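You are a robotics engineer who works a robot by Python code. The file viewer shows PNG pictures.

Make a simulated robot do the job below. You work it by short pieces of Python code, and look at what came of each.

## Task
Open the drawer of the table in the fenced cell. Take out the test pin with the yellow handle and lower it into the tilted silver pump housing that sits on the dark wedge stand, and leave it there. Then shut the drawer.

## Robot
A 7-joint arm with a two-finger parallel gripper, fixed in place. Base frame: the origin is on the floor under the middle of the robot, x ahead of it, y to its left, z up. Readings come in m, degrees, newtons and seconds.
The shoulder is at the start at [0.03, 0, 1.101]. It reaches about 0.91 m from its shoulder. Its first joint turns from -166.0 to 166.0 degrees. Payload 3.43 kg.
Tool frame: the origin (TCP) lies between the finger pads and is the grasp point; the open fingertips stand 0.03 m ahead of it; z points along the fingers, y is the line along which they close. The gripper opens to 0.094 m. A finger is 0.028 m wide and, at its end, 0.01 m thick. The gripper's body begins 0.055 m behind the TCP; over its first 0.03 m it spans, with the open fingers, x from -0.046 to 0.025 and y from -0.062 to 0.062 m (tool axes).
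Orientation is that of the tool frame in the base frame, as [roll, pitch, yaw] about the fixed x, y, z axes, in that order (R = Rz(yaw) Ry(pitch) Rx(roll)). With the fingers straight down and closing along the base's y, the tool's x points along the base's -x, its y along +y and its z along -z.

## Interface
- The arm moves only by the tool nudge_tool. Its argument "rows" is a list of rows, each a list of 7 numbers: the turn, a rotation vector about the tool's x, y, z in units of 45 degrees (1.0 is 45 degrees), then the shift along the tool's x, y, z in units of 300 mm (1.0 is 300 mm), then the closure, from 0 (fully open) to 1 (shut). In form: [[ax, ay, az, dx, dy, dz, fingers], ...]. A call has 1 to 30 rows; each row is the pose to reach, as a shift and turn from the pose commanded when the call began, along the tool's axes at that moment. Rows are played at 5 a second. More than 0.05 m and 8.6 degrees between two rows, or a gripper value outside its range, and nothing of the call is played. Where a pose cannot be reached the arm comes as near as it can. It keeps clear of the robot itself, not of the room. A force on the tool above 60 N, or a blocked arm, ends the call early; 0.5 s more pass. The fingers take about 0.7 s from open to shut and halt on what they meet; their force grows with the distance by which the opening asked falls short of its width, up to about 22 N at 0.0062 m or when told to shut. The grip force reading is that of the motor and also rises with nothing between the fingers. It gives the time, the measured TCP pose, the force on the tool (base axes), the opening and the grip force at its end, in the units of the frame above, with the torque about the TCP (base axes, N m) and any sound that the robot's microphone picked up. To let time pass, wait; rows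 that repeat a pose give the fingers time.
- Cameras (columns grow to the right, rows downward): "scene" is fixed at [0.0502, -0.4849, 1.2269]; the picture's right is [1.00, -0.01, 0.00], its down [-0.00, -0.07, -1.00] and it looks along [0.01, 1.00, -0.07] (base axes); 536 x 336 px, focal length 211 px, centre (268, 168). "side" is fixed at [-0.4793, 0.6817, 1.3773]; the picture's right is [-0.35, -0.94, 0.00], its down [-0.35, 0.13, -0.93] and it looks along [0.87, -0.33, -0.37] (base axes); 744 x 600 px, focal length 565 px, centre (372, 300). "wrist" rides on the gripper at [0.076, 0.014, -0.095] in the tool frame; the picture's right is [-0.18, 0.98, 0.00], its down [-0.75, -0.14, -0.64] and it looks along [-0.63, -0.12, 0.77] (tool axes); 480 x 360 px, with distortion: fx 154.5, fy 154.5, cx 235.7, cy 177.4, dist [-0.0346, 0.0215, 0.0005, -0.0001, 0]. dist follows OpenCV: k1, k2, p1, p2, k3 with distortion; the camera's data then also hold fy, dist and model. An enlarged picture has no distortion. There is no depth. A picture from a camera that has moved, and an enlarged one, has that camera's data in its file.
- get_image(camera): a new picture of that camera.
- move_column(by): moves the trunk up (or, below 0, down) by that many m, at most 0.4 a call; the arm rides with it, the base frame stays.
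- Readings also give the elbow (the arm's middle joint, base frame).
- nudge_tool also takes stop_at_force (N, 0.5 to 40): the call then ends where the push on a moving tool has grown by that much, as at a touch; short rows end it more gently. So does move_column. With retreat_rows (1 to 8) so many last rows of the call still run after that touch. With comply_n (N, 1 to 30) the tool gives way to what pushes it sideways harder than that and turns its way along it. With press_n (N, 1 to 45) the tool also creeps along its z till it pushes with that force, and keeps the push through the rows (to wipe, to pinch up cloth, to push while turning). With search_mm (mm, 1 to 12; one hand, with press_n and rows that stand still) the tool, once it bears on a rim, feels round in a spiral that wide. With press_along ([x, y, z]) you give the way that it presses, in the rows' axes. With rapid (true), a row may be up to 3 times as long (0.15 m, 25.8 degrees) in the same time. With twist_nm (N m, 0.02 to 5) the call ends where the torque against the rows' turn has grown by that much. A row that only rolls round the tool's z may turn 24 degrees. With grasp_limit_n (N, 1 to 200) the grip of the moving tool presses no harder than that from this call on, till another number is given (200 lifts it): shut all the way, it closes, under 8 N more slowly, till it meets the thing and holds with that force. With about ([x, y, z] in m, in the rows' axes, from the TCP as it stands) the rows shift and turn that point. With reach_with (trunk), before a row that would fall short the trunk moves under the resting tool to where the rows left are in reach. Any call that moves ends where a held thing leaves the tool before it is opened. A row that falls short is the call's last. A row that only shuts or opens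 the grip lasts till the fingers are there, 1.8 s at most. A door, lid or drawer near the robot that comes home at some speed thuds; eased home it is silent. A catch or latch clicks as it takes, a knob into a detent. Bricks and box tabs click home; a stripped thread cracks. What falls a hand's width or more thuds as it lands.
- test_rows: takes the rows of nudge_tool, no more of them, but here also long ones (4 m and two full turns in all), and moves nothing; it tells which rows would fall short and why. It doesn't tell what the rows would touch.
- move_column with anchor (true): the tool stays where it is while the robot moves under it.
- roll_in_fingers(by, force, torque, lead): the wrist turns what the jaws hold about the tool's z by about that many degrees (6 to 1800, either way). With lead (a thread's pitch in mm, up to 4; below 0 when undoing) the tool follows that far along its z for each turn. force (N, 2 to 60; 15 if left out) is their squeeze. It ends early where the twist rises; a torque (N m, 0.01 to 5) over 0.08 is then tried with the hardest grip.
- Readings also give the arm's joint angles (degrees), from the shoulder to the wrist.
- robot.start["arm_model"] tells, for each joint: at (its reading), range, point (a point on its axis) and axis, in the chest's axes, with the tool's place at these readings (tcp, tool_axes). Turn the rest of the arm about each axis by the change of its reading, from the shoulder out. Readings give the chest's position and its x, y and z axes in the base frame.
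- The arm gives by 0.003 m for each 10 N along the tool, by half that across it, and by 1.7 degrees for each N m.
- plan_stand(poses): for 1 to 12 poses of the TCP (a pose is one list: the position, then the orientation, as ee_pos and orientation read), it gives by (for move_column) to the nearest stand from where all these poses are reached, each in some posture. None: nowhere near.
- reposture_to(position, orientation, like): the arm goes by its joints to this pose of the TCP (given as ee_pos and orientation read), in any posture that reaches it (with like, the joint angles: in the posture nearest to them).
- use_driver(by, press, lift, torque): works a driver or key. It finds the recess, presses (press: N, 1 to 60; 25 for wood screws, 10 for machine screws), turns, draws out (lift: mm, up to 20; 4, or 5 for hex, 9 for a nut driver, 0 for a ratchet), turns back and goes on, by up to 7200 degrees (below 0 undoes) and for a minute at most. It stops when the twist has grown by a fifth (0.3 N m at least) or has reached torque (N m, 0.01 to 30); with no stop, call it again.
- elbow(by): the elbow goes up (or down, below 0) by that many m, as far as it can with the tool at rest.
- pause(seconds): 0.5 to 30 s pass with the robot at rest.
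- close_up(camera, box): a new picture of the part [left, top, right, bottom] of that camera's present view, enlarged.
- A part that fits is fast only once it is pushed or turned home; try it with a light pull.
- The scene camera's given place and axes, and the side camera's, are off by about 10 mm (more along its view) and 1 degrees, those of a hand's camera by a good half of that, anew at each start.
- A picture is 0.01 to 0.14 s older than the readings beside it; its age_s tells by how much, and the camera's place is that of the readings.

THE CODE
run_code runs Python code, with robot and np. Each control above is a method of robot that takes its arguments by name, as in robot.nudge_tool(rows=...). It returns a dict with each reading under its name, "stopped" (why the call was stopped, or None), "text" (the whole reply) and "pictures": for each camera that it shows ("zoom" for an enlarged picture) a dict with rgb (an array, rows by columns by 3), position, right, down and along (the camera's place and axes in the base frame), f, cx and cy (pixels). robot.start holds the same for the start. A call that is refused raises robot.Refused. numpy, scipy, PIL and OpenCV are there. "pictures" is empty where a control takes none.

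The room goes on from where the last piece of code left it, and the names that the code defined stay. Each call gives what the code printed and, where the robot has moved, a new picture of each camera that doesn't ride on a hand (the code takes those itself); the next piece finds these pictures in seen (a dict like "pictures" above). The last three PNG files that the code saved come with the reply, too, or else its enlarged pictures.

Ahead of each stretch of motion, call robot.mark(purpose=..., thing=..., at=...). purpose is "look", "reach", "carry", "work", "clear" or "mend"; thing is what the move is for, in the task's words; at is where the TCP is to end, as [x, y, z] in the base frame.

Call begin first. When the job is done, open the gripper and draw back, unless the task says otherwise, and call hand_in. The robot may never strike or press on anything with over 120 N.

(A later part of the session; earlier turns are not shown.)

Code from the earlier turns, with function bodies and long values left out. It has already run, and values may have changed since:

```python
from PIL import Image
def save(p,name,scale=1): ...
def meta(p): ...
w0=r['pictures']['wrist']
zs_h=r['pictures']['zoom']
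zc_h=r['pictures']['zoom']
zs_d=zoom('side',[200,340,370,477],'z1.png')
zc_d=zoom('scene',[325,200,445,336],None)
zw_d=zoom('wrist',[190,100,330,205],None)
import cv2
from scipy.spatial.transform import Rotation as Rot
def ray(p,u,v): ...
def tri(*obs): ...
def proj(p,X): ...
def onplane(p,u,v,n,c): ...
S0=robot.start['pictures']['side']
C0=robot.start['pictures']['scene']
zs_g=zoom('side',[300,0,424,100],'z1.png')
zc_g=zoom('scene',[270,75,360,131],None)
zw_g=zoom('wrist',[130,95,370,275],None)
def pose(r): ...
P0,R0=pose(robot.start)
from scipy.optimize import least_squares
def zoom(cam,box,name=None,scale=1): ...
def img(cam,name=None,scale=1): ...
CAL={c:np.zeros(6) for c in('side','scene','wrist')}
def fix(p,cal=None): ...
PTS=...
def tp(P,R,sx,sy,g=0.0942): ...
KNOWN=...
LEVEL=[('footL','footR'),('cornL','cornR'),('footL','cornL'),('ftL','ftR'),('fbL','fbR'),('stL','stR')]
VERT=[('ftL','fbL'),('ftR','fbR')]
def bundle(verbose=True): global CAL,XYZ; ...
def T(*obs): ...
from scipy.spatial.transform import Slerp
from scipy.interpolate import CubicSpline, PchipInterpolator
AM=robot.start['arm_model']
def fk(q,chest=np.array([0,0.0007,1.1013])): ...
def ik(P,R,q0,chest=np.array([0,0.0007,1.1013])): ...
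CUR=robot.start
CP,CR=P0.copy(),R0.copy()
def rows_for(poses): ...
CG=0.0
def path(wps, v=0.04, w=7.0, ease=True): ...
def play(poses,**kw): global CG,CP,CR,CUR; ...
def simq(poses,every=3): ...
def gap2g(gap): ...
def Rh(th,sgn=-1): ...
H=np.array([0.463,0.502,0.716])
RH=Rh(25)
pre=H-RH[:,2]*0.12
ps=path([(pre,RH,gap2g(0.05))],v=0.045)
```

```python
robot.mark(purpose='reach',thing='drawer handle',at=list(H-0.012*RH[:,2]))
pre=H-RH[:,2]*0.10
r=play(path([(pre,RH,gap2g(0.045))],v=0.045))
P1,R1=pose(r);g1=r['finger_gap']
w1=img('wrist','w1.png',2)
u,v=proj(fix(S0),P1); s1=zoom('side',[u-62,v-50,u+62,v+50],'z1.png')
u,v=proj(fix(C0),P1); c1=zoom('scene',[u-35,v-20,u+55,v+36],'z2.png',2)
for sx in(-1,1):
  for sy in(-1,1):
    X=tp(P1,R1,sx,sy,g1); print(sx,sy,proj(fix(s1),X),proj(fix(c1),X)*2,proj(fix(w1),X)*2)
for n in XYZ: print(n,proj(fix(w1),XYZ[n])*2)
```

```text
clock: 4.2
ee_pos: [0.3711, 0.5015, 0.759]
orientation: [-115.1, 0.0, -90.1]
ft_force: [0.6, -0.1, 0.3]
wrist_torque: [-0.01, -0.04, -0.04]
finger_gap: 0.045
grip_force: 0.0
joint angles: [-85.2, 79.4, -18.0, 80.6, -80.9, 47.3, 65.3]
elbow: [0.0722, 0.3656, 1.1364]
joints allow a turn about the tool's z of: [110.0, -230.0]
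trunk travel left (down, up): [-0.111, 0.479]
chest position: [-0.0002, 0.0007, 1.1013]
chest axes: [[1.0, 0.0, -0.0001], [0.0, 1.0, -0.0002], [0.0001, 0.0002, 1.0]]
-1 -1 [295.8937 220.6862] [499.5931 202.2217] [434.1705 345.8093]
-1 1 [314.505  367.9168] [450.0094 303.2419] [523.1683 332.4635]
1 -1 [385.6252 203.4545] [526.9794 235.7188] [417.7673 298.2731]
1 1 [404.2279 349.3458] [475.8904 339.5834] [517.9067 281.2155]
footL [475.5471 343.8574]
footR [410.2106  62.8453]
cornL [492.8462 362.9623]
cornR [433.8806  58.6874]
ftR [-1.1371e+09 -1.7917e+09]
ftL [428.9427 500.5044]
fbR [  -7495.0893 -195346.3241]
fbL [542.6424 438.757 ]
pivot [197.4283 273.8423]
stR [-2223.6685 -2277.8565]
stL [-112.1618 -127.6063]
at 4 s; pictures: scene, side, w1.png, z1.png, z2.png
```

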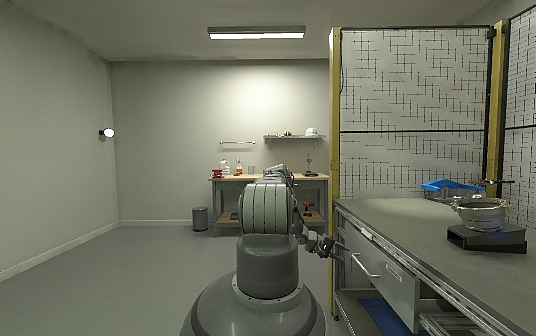

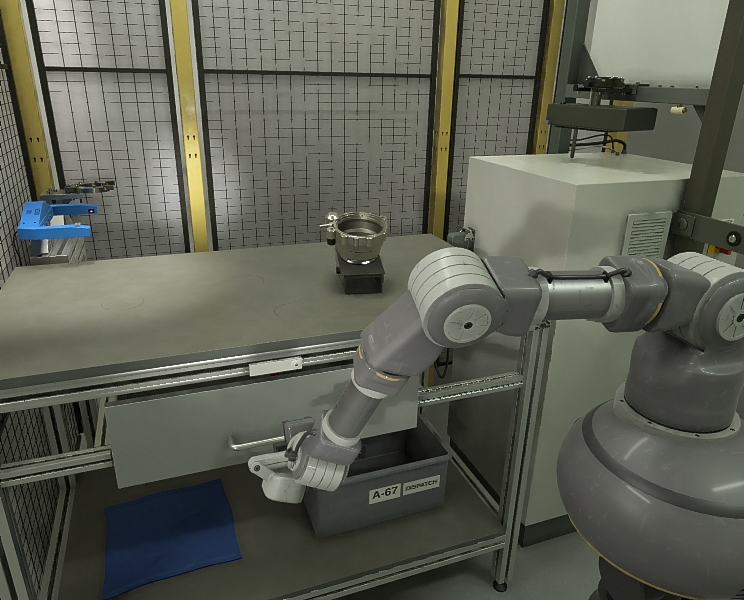

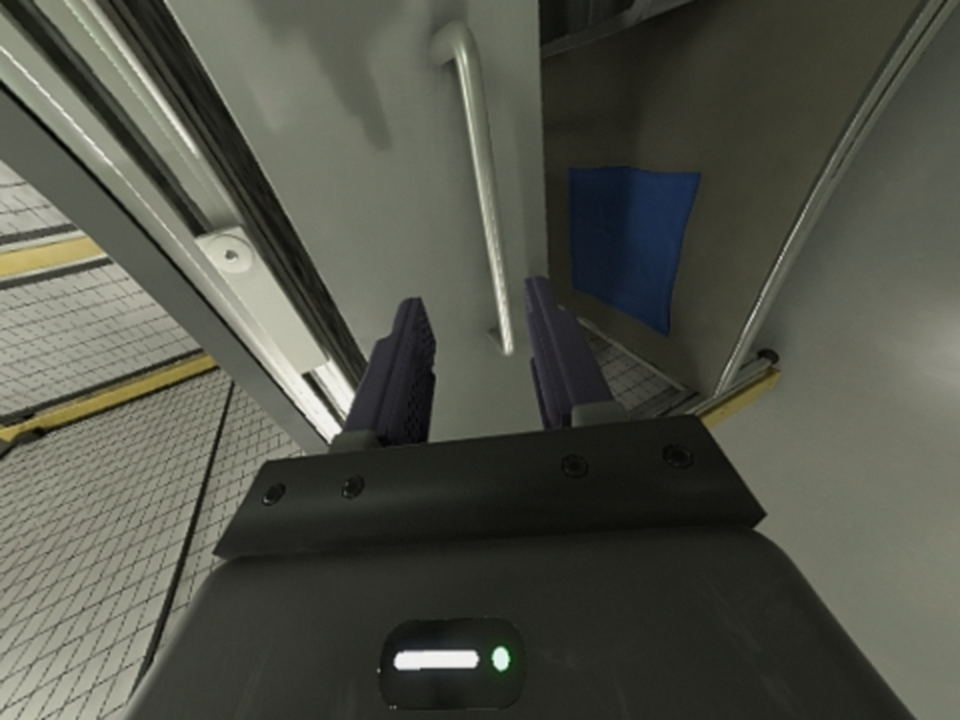

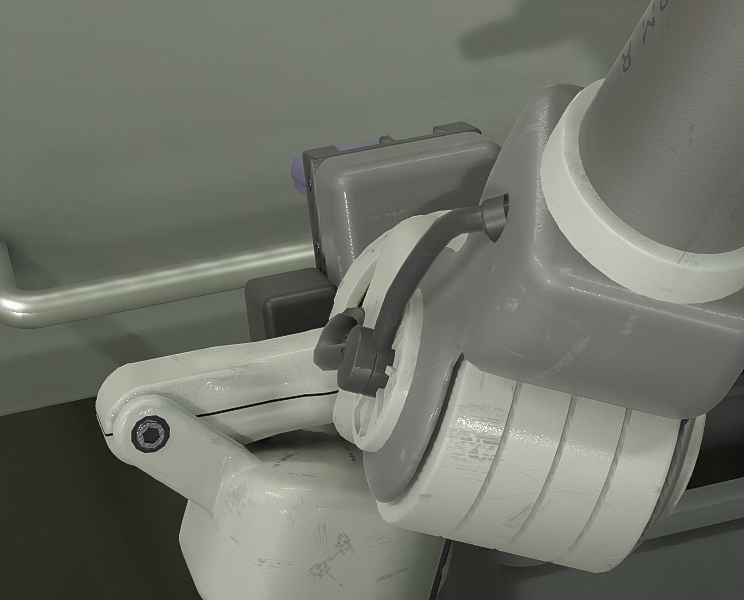

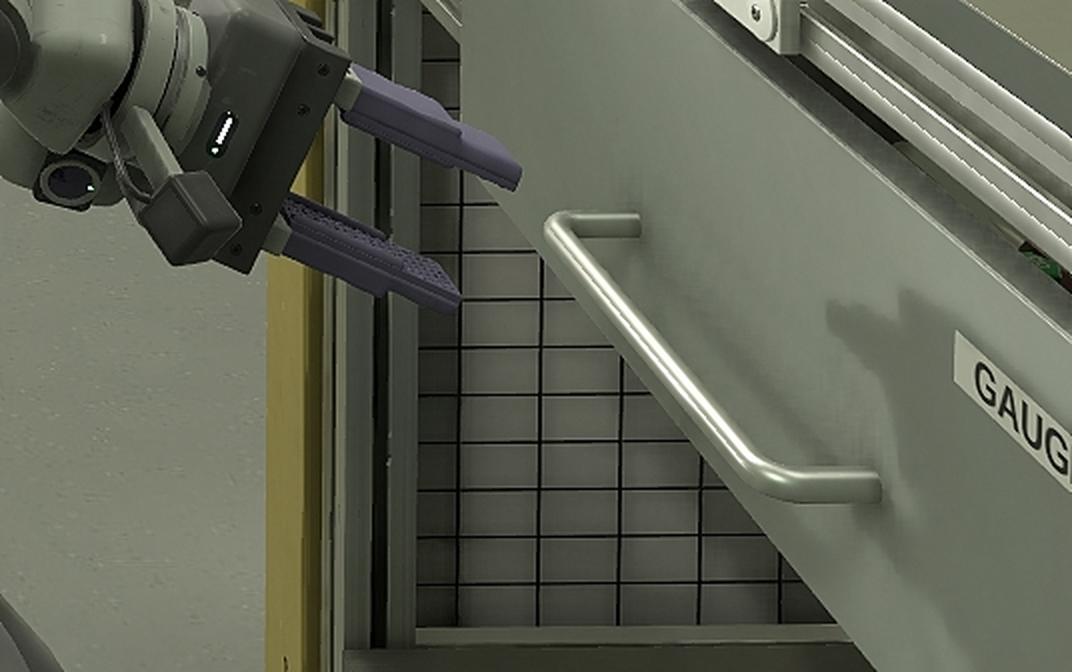

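```python
KNOWN+=[(tp(P1,R1,1,-1,g1),c1,515/2,191/2),(tp(P1,R1,1,1,g1),c1,460/2,296/2),(tp(P1,R1,-1,1,g1),c1,435/2,262/2)]
PTS['footL']+=[(w1,495/2,333/2),(c1,638/2,224/2)]
PTS['footR']+=[(c1,877/2,486/2)]
PTS['cornL']+=[(w1,507/2,349/2)]
PTS['cornR']+=[(w1,462/2,38/2)]
PTS['pivot']+=[(w1,231/2,255/2),(c1,756/2,13/2)]
bundle()
for n in XYZ: print(n,proj(fix(w1),XYZ[n])*2)
for Xk,p,u,v in KNOWN: print(p['cam'],proj(fix(p),Xk)-[u,v])
w1z=zoom('wrist',[190,120,310,210],'z1.png',2)
for n in ('footL','cornL'): print(n,proj(fix(w1z),XYZ[n])*2)
w1y=zoom('wrist',[270,70,400,200],'z2.png',2)
s1y=zoom('side',[90,465,257,600],'z3.png')
```

```text
cost 20.96719762815131 85
side [ 0.2484  0.5366 -1.155 ] [-0.0015  0.0001 -0.0009]
scene [ 0.6772 -0.6092  0.5404] [-0.0175  0.0053  0.0082]
wrist [-0.6842 -0.4759  0.0609] [-0.     -0.0028  0.0009]
footL [0.5068 0.5996 0.6986] [0.0017 0.0017 0.0012] [0.0017, 0.0009, 0.0009, 0.0043, 0.0017]
footR [0.5064 0.3992 0.6986] [0.0015 0.0016 0.0013] [0.0002, 0.0002, 0.0002, 0.0001]
cornL [0.4712 0.5977 0.6986] [0.0017 0.0017 0.0012] [0.0005, 0.0003, 0.0005, 0.0006]
cornR [0.469  0.4021 0.6986] [0.0017 0.0011 0.0012] [0.001, 0.0006, 0.0009, 0.0008]
ftR [0.5065 0.1857 0.8113] [0.0021 0.0016 0.0015] [0.0005, 0.0009, 0.0004]
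ftL [0.5078 0.8131 0.8115] [0.0025 0.0022 0.0016] [0.001, 0.0005, 0.0005]
fbR [0.5062 0.1855 0.6315] [0.0022 0.0016 0.0018] [0.0008, 0.0007, 0.0011]
fbL [0.5077 0.8137 0.6313] [0.0026 0.0023 0.0019] [0.0004, 0.0011, 0.0011]
pivot [0.4913 0.4637 0.8472] [0.0012 0.0013 0.001 ] [0.0002, 0.0013, 0.0009, 0.0012, 0.0]
stR [0.6823 0.2077 0.8997] [0.0021 0.002  0.0015] [0.0008, 0.001, 0.0008]
stL [0.6999 0.2957 0.8992] [0.002  0.002  0.0014] [0.0003, 0.0005, 0.0006]
footL [489.2742 332.1888]
footR [434.6251  47.9656]
cornL [507.4456 349.6726]
cornR [461.654   39.1763]
ftR [-9.7516e+07 -1.7225e+08]
ftL [439.0225 490.9212]
fbR [     -3.3872 -158983.6235]
fbL [551.7717 430.3288]
pivot [229.127  255.4413]
stR [-1714.1561 -1954.6471]
stL [ -57.718 -122.993]
side [-2.7367 -0.5421]
side [-2.4175  0.9029]
side [ 6.9664 -0.7261]
scene [-2.1792  1.1314]
scene [-1.1279  0.6208]
scene [ 0.2781 -1.4486]
scene [ 1.37   -1.0079]
wrist [ 2.0729 -0.4449]
wrist [ 0.3566 -1.8776]
wrist [-0.0593  1.1057]
wrist [ 0.1682 -0.8819]
scene [-1.8538  0.7993]
scene [ 0.8068 -1.1345]
scene [ 0.8289 -1.2423]
footL [435.9298 368.3742]
cornL [507.6512 437.357 ]
at 4 s; pictures: z1.png, z2.png, z3.png
```

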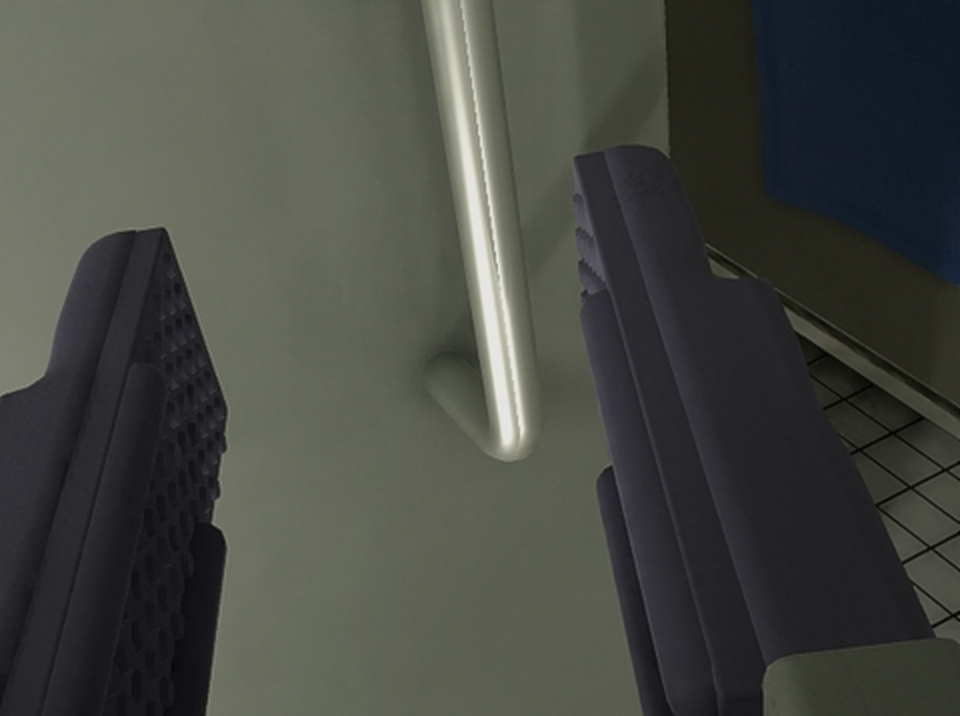

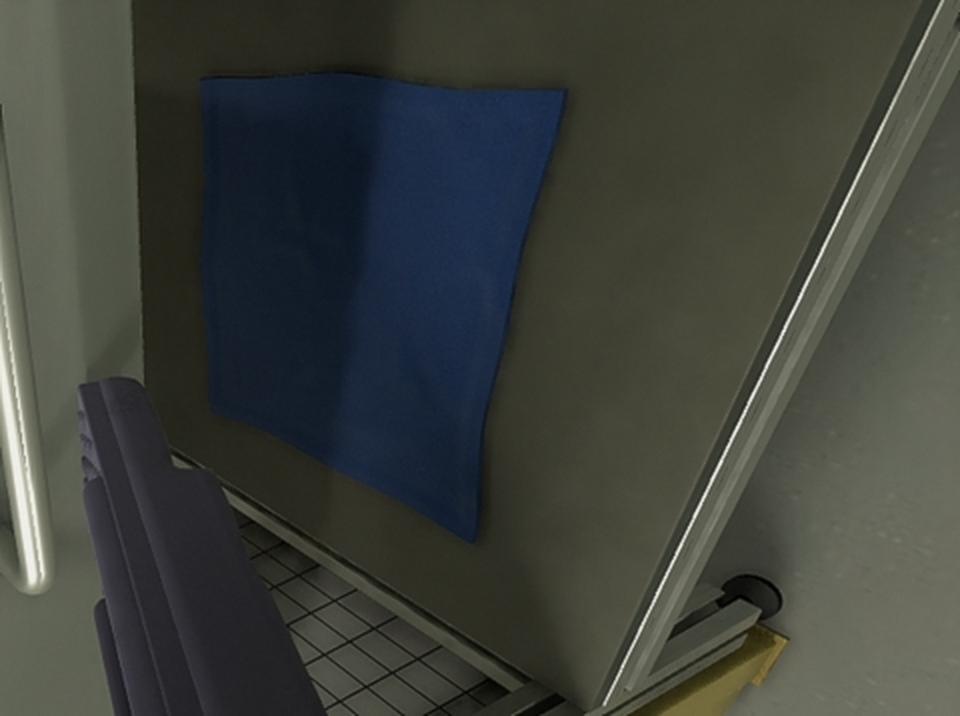

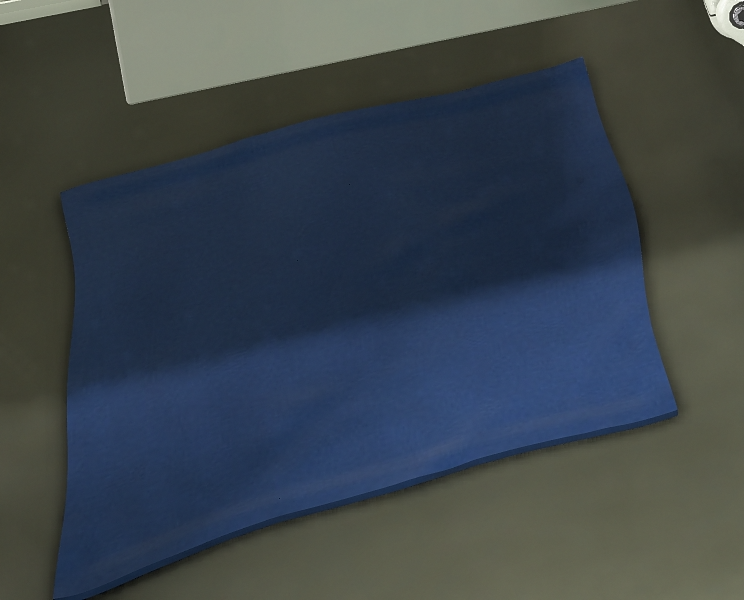

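```python
H=np.array([0.4685,0.500,0.6986]); G=H-0.012*RH[:,2]
robot.mark(purpose='reach',thing='drawer handle',at=list(G))
ps=path([(H-0.05*RH[:,2],RH,gap2g(0.04)),(G,RH,gap2g(0.034))],v=0.025)
r=play(ps+[(G,RH,1.0)])
w2=img('wrist','w1.png',2)
u,v=proj(fix(C0),G); c2=zoom('scene',[u-45,v-28,u+45,v+28],'z2.png',2)
```

```text
clock: 6.7
ee_pos: [0.4559, 0.4982, 0.7045]
orientation: [-114.9, -0.2, -89.8]
ft_force: [0.2, -0.4, 1.1]
wrist_torque: [0.02, -0.04, 0.0]
finger_gap: 0.012
grip_force: 22.3
joint angles: [-75.7, 90.6, -19.8, 64.0, -82.0, 43.6, 60.3]
elbow: [0.1307, 0.3487, 1.0639]
joints allow a turn about the tool's z of: [170.0, -230.0]
trunk travel left (down, up): [-0.111, 0.479]
chest position: [-0.0002, 0.0007, 1.1013]
chest axes: [[1.0, -0.0001, -0.0001], [0.0001, 1.0, -0.0002], [0.0001, 0.0002, 1.0]]
at 7 s; pictures: scene, side, w1.png, z2.png
```

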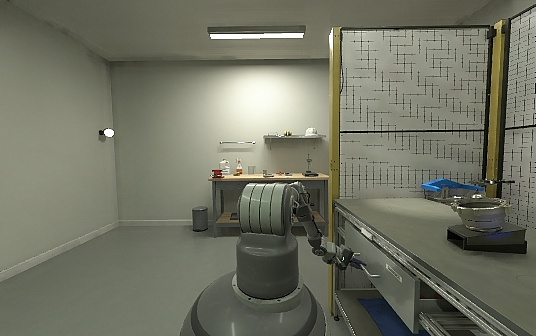

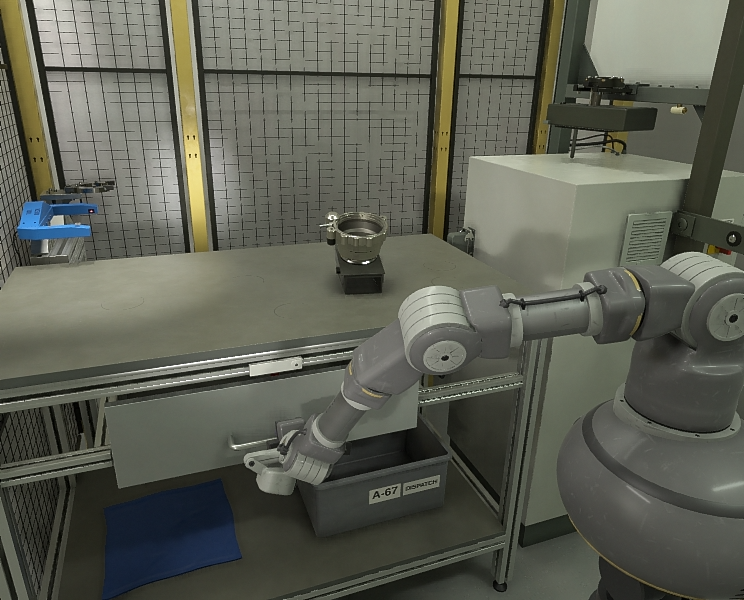

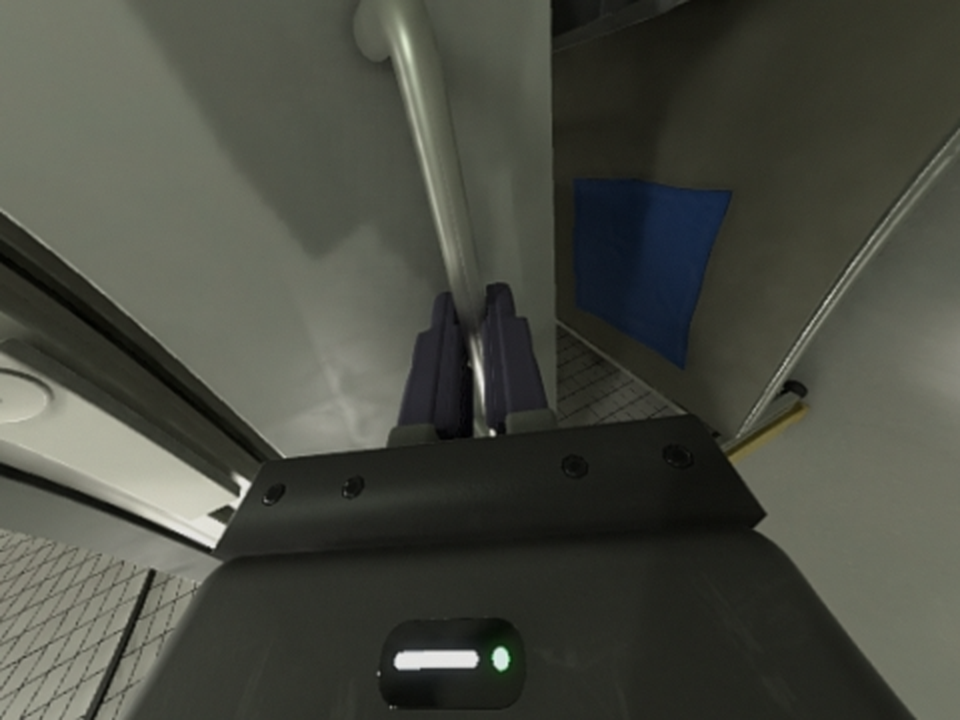

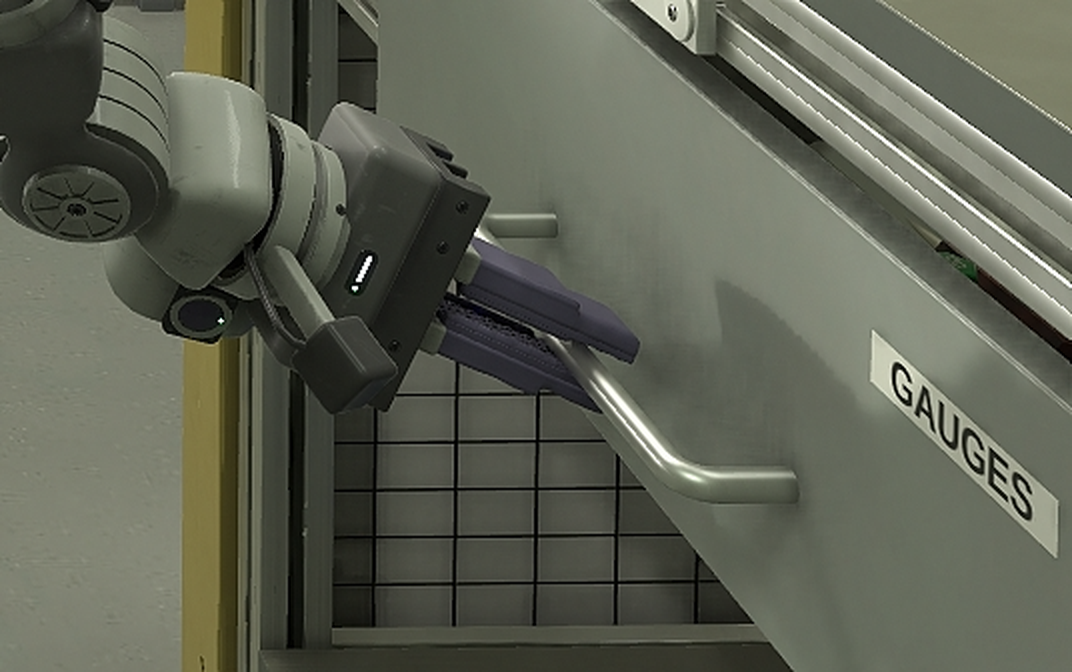

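```python
Pg,Rg=pose(CUR)
E=CP+[-0.22,0,0]
robot.mark(purpose='work',thing='drawer',at=list(E))
r=play(path([(E,RH,1.0)],v=0.018),comply_n=10)
s3=zoom('side',[100,320,400,562],'z1.png')
c3=zoom('scene',[300,215,440,320],'z2.png',2)
w3=img('wrist','w1.png',2)
```

```text
clock: 10.2
ee_pos: [0.2377, 0.4973, 0.7045]
orientation: [-114.8, -0.1, -89.8]
ft_force: [3.6, -0.5, 2.5]
wrist_torque: [0.16, -0.05, 0.09]
finger_gap: 0.0121
grip_force: 21.9
joint angles: [-95.9, 84.8, -11.6, 79.4, -73.7, 56.7, 69.6]
elbow: [0.0003, 0.3641, 1.098]
joints allow a turn about the tool's z of: [170.0, -240.0]
trunk travel left (down, up): [-0.111, 0.479]
chest position: [-0.0001, 0.0006, 1.1013]
chest axes: [[1.0, -0.0001, -0.0002], [0.0001, 1.0, -0.0001], [0.0002, 0.0001, 1.0]]
at 11 s; pictures: scene, side, z1.png, z2.png, w1.png
```

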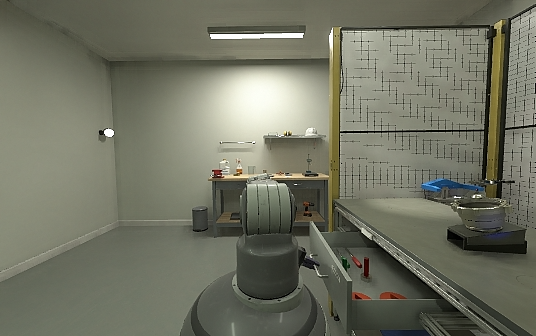

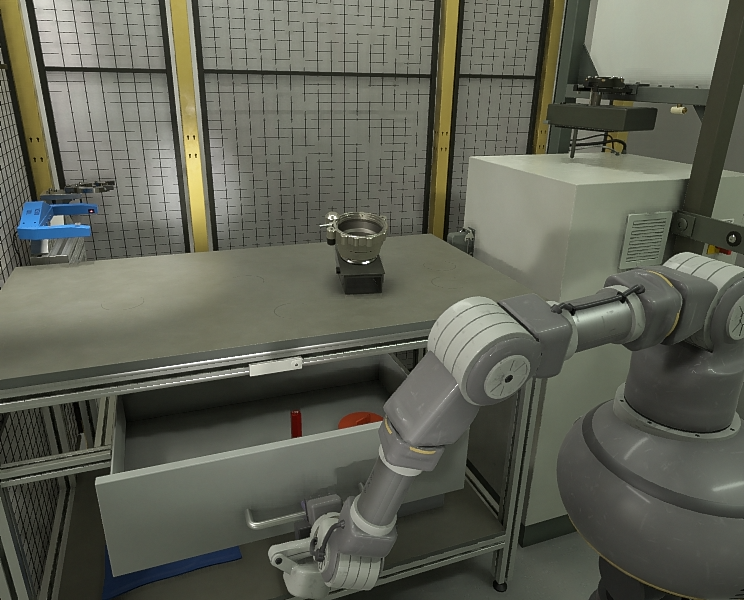

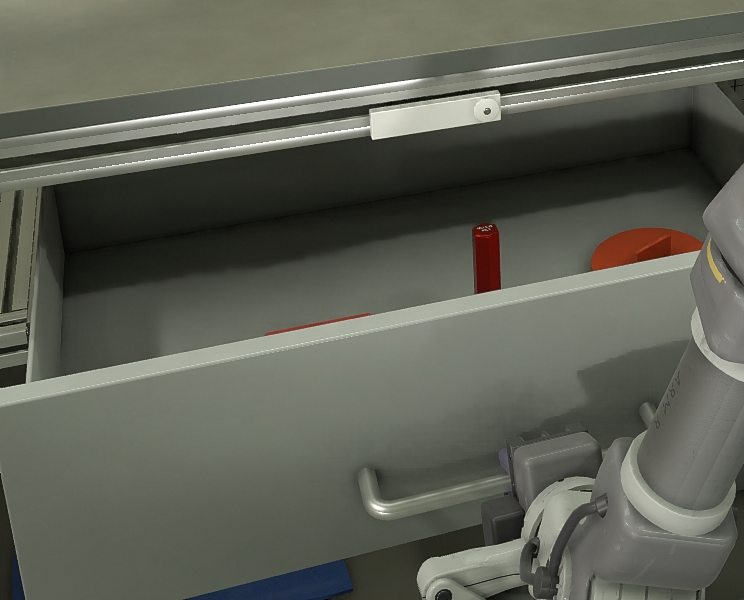

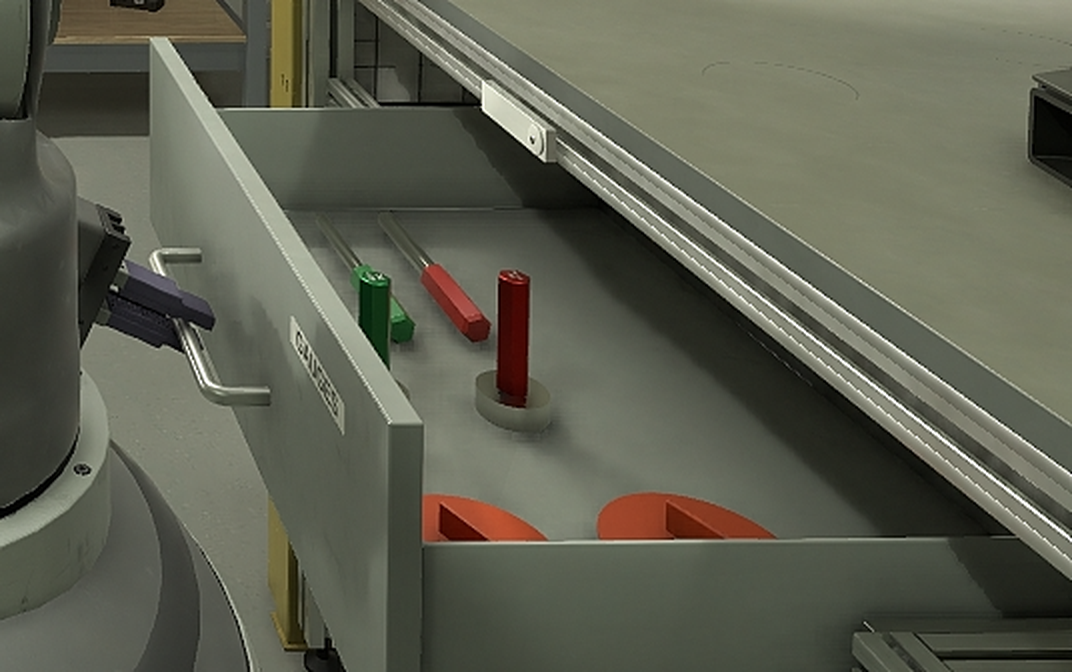

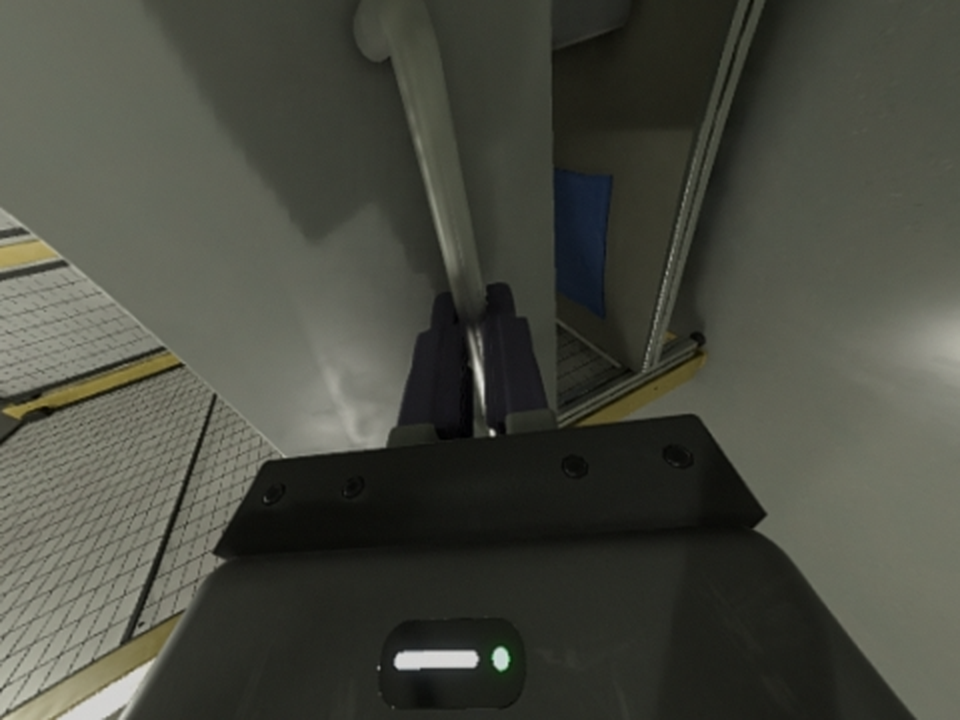

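```python
print('red top',T((s3,485,228),(c3,514/2,274/2)))
c4=zoom('scene',[315,235,405,291],'z2.png',2)
s4=zoom('side',[250,380,374,480],'z1.png')
Xr=T((s3,485,228),(c3,514/2,274/2))[0]
print('red base',onplane(fix(c3),514/2,412/2,[0,1,0],Xr[1]))
for zf in (0.64,0.65,0.66):
    print(zf)
    for n,p,u,v in [('backL',s3,65,253),('backR',s3,692,148),('far side',c3,400/2,209/2),('redh end',c3,478/2,335/2),('red tip',c3,385/2,222/2),('green end',c3,402/2,338/2),('green tip',c3,320/2,222/2),('hidden',c3,290/2,215/2),('hid2',c3,360/2,335/2)]:
        print(n,onplane(fix(p),u,v,[0,0,1],zf))
print('table edge',onplane(fix(s3),372,62,[0,0,1],0.9))
```

```text
red top (array([0.4826, 0.4702, 0.7459]), [0.0004, 0.0004])
red base [0.4845 0.4702 0.6434]
0.64
backL [0.725  0.8045 0.64  ]
backR [0.7227 0.1927 0.64  ]
far side [0.5337 0.815  0.64  ]
redh end [0.5075 0.5817 0.64  ]
red tip [0.5086 0.7869 0.64  ]
green end [0.4449 0.5783 0.64  ]
green tip [0.4467 0.7883 0.64  ]
hidden [0.4226 0.8041 0.64  ]
hid2 [0.4129 0.5835 0.64  ]
0.65
backL [0.7086 0.8029 0.65  ]
backR [0.7064 0.1994 0.65  ]
far side [0.5251 0.7928 0.65  ]
redh end [0.4994 0.5635 0.65  ]
red tip [0.5004 0.7652 0.65  ]
green end [0.4378 0.5602 0.65  ]
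green tip [0.4395 0.7665 0.65  ]
hidden [0.4159 0.7821 0.65  ]
hid2 [0.4063 0.5653 0.65  ]
0.66
backL [0.6923 0.8013 0.66  ]
backR [0.6901 0.206  0.66  ]
far side [0.5165 0.7705 0.66  ]
redh end [0.4912 0.5453 0.66  ]
red tip [0.4922 0.7434 0.66  ]
green end [0.4307 0.542  0.66  ]
green tip [0.4324 0.7447 0.66  ]
hidden [0.4092 0.76   0.66  ]
hid2 [0.3998 0.547  0.66  ]
table edge [0.4986 0.5498 0.9   ]
at 11 s; pictures: z2.png, z1.png
```

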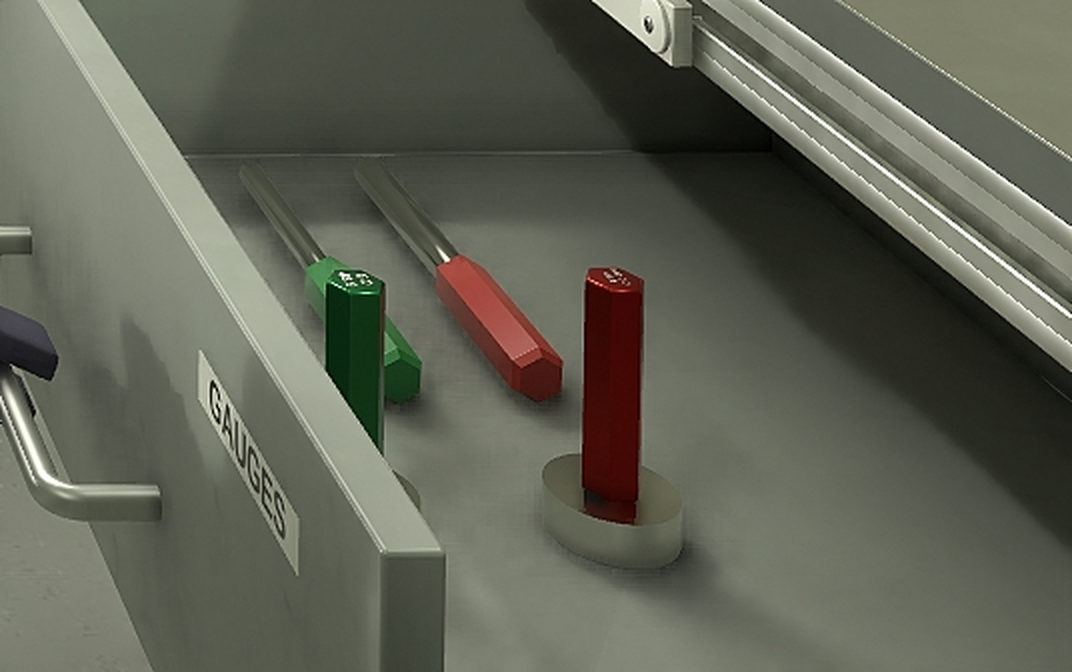

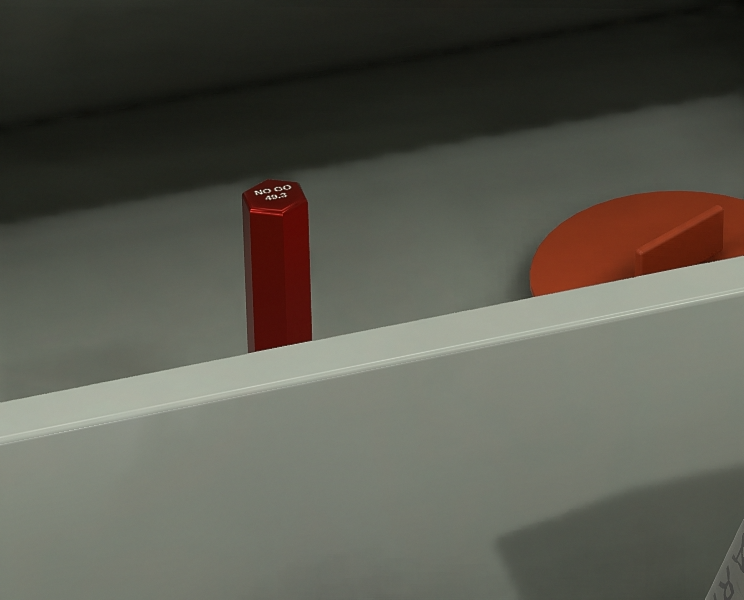

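```python
P3,R3=pose(CUR)
def overlay(p,P,R,pts,name,scale=1,lab=True):
    im=np.ascontiguousarray(np.asarray(Image.fromarray(p['rgb'].astype(np.uint8)).resize((int(p['rgb'].shape[1]*scale),int(p['rgb'].shape[0]*scale)),Image.LANCZOS))).copy()
    for x in pts:
        u,v=proj(fix(p),P+R@np.array(x))*scale
        if abs(u)<5000 and abs(v)<5000:
            cv2.circle(im,(int(u),int(v)),3,(255,0,0),-1)
            if lab: cv2.putText(im,','.join(str(int(round(a*100))) for a in x),(int(u)+4,int(v)),cv2.FONT_HERSHEY_SIMPLEX,0.4,(255,255,0),1)
    Image.fromarray(im).save(name)
s5=zoom('side',[245,479,395,600])
overlay(s5,P3,R3,[(x,y,-0.13) for x in(-0.1,-0.05,0,0.05) for y in(-0.05,0,0.05,0.1)],'z1.png',1.5)
overlay(c2,Pg,Rg,[(-0.03,y,z) for z in(-0.2,-0.15,-0.1,-0.05) for y in(-0.05,0,0.05,0.1)],'z2.png',2)
overlay(zc_g,P0,R0,[(x,0.0,z) for z in(-0.15,-0.1,-0.05,0) for x in(-0.1,-0.05,0)]+[(-0.05,0.06,-0.1),(-0.05,0.06,-0.15)],'z3.png',2)
```

```text
at 11 s; pictures: z1.png, z2.png, z3.png
```

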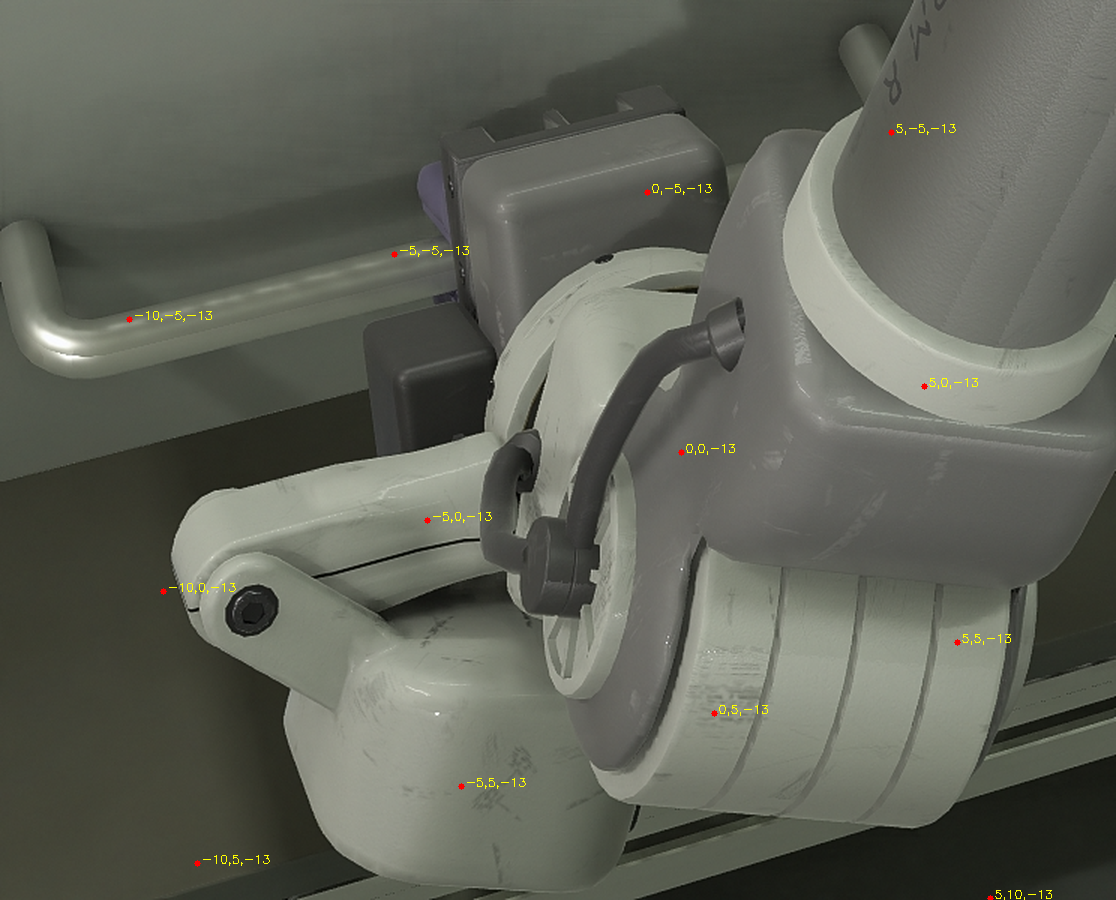

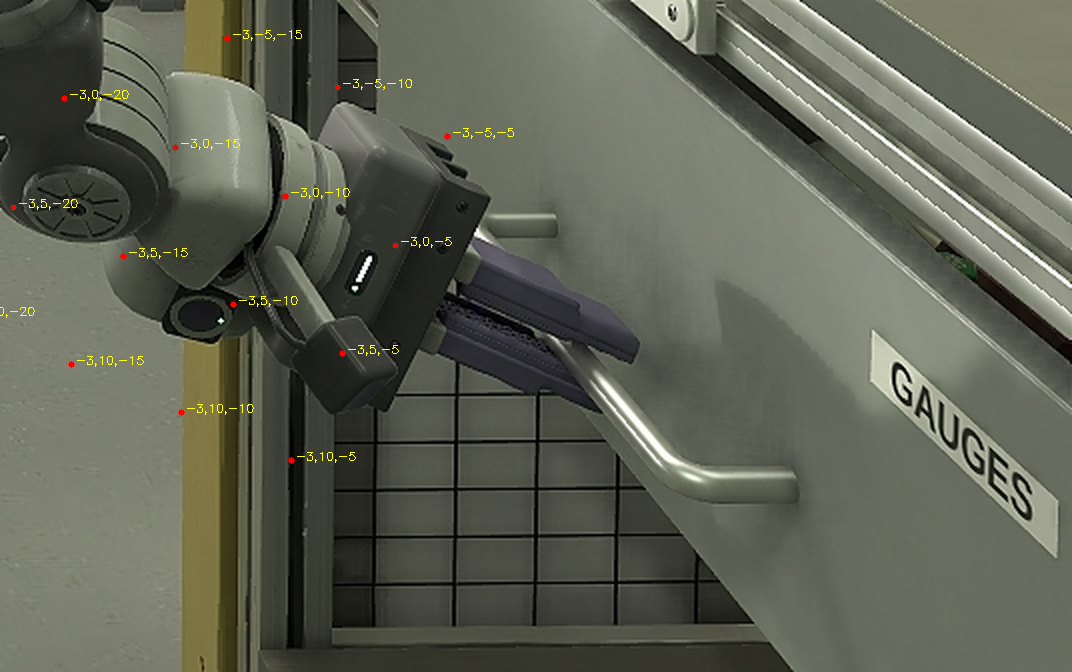

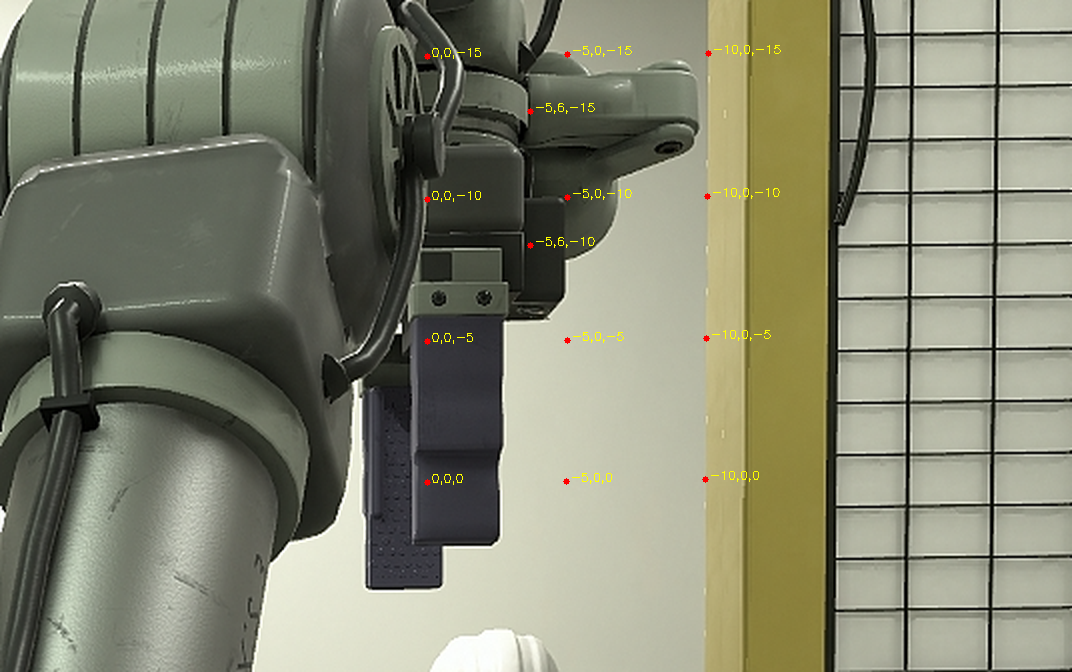

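```python
E=CP+[-0.08,0,0]
robot.mark(purpose='work',thing='drawer',at=list(E))
r=play(path([(E,CR,1.0)],v=0.018),stop_at_force=14)
c5=zoom('scene',[290,215,430,320],'z2.png',2)
```

```text
clock: 14.7
ee_pos: [0.1567, 0.4993, 0.705]
orientation: [-114.9, -0.2, -90.0]
ft_force: [3.1, -2.2, 2.3]
wrist_torque: [0.2, -0.07, 0.12]
finger_gap: 0.0121
grip_force: 22.2
joint angles: [-101.9, 84.5, -7.2, 78.4, -68.6, 63.0, 69.3]
elbow: [-0.0408, 0.3564, 1.1005]
joints allow a turn about the tool's z of: [160.0, -240.0]
trunk travel left (down, up): [-0.111, 0.479]
chest position: [-0.0001, 0.0005, 1.1013]
chest axes: [[1.0, 0.0, -0.0002], [0.0, 1.0, 0.0], [0.0002, 0.0, 1.0]]
at 15 s; pictures: scene, side, z2.png
```

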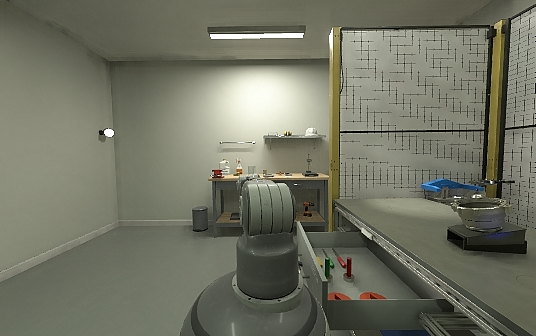

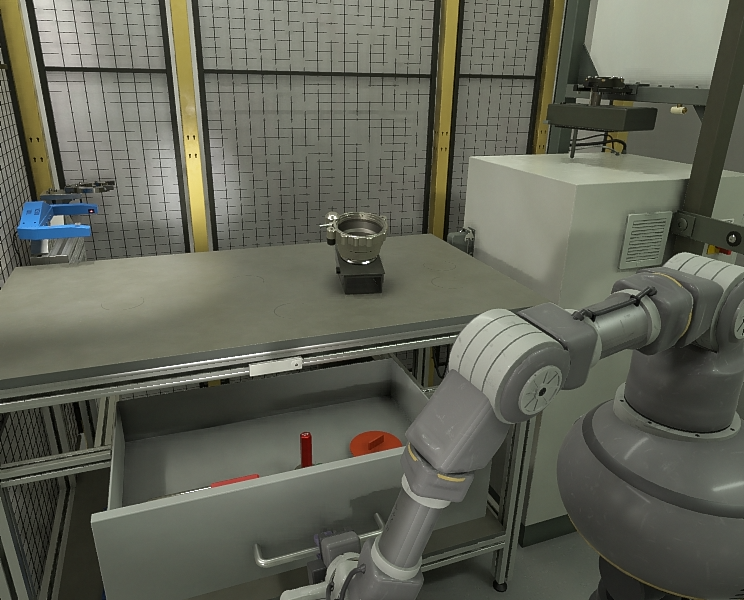

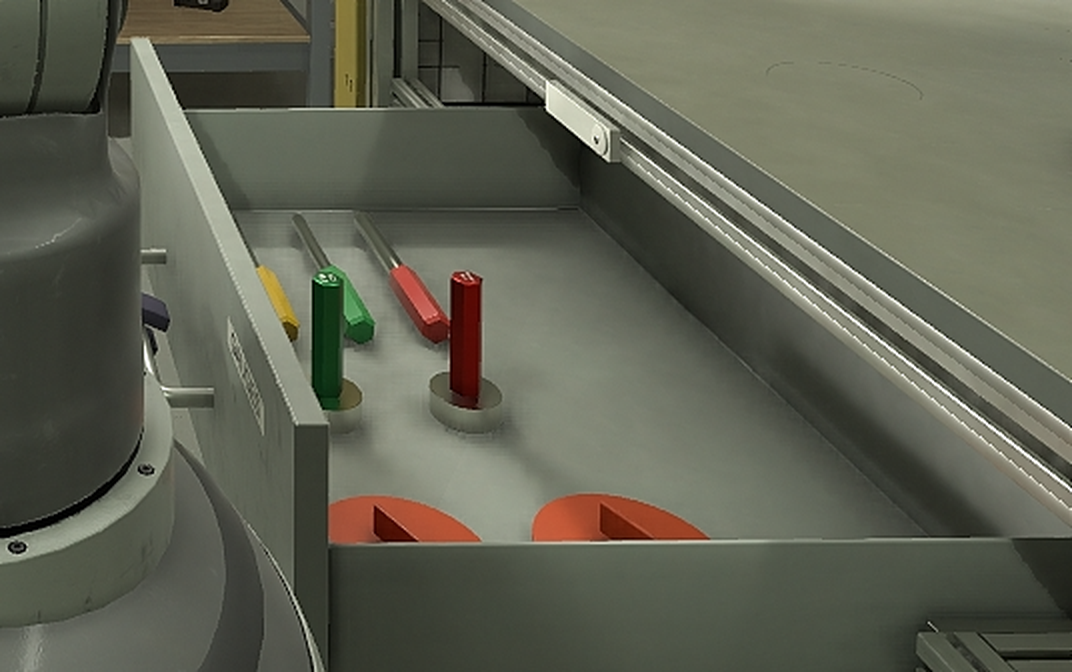

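```python
P5,R5=pose(CUR)
c6=zoom('scene',[300,238,390,294],'z1.png',2)
for n,u,v in [('y end',287,329),('y front',259,271),('g end',363,330),('g tip',298,217),('r end',437,329),('r tip',361,215)]:
    print(n,onplane(fix(c5),u/2,v/2,[0,0,1],0.651))
print('green gauge top',onplane(fix(c5),327/2,277/2,[0,0,1],0.746),'red',onplane(fix(c5),466/2,275/2,[0,0,1],0.746))
for u,v in [(296,426),(328,426),(132,39),(149,39)]: print('front top',onplane(fix(c5),u/2,v/2,[0,0,1],0.8114))
print('side wall top',onplane(fix(c5),300/2,109/2,[0,1,0],0.805))
hs=zoom('side',[300,196,424,296],'z2.png',1.5)
hc=zoom('scene',[442,196,532,256],'z3.png',2)
```

```text
y end [0.2997 0.5745 0.651 ]
y front [0.2996 0.6712 0.651 ]
g end [0.3598 0.5719 0.651 ]
g tip [0.361  0.7768 0.651 ]
r end [0.4192 0.5723 0.651 ]
r tip [0.4219 0.7797 0.651 ]
green gauge top [0.3018 0.4699 0.746 ] red [0.4023 0.4709 0.746 ]
front top [0.2057 0.1851 0.8114]
front top [0.2218 0.1849 0.8114]
front top [0.2092 0.8191 0.8114]
front top [0.2257 0.8186 0.8114]
side wall top [0.3698 0.805  0.7453]
at 15 s; pictures: z1.png, z2.png, z3.png
```

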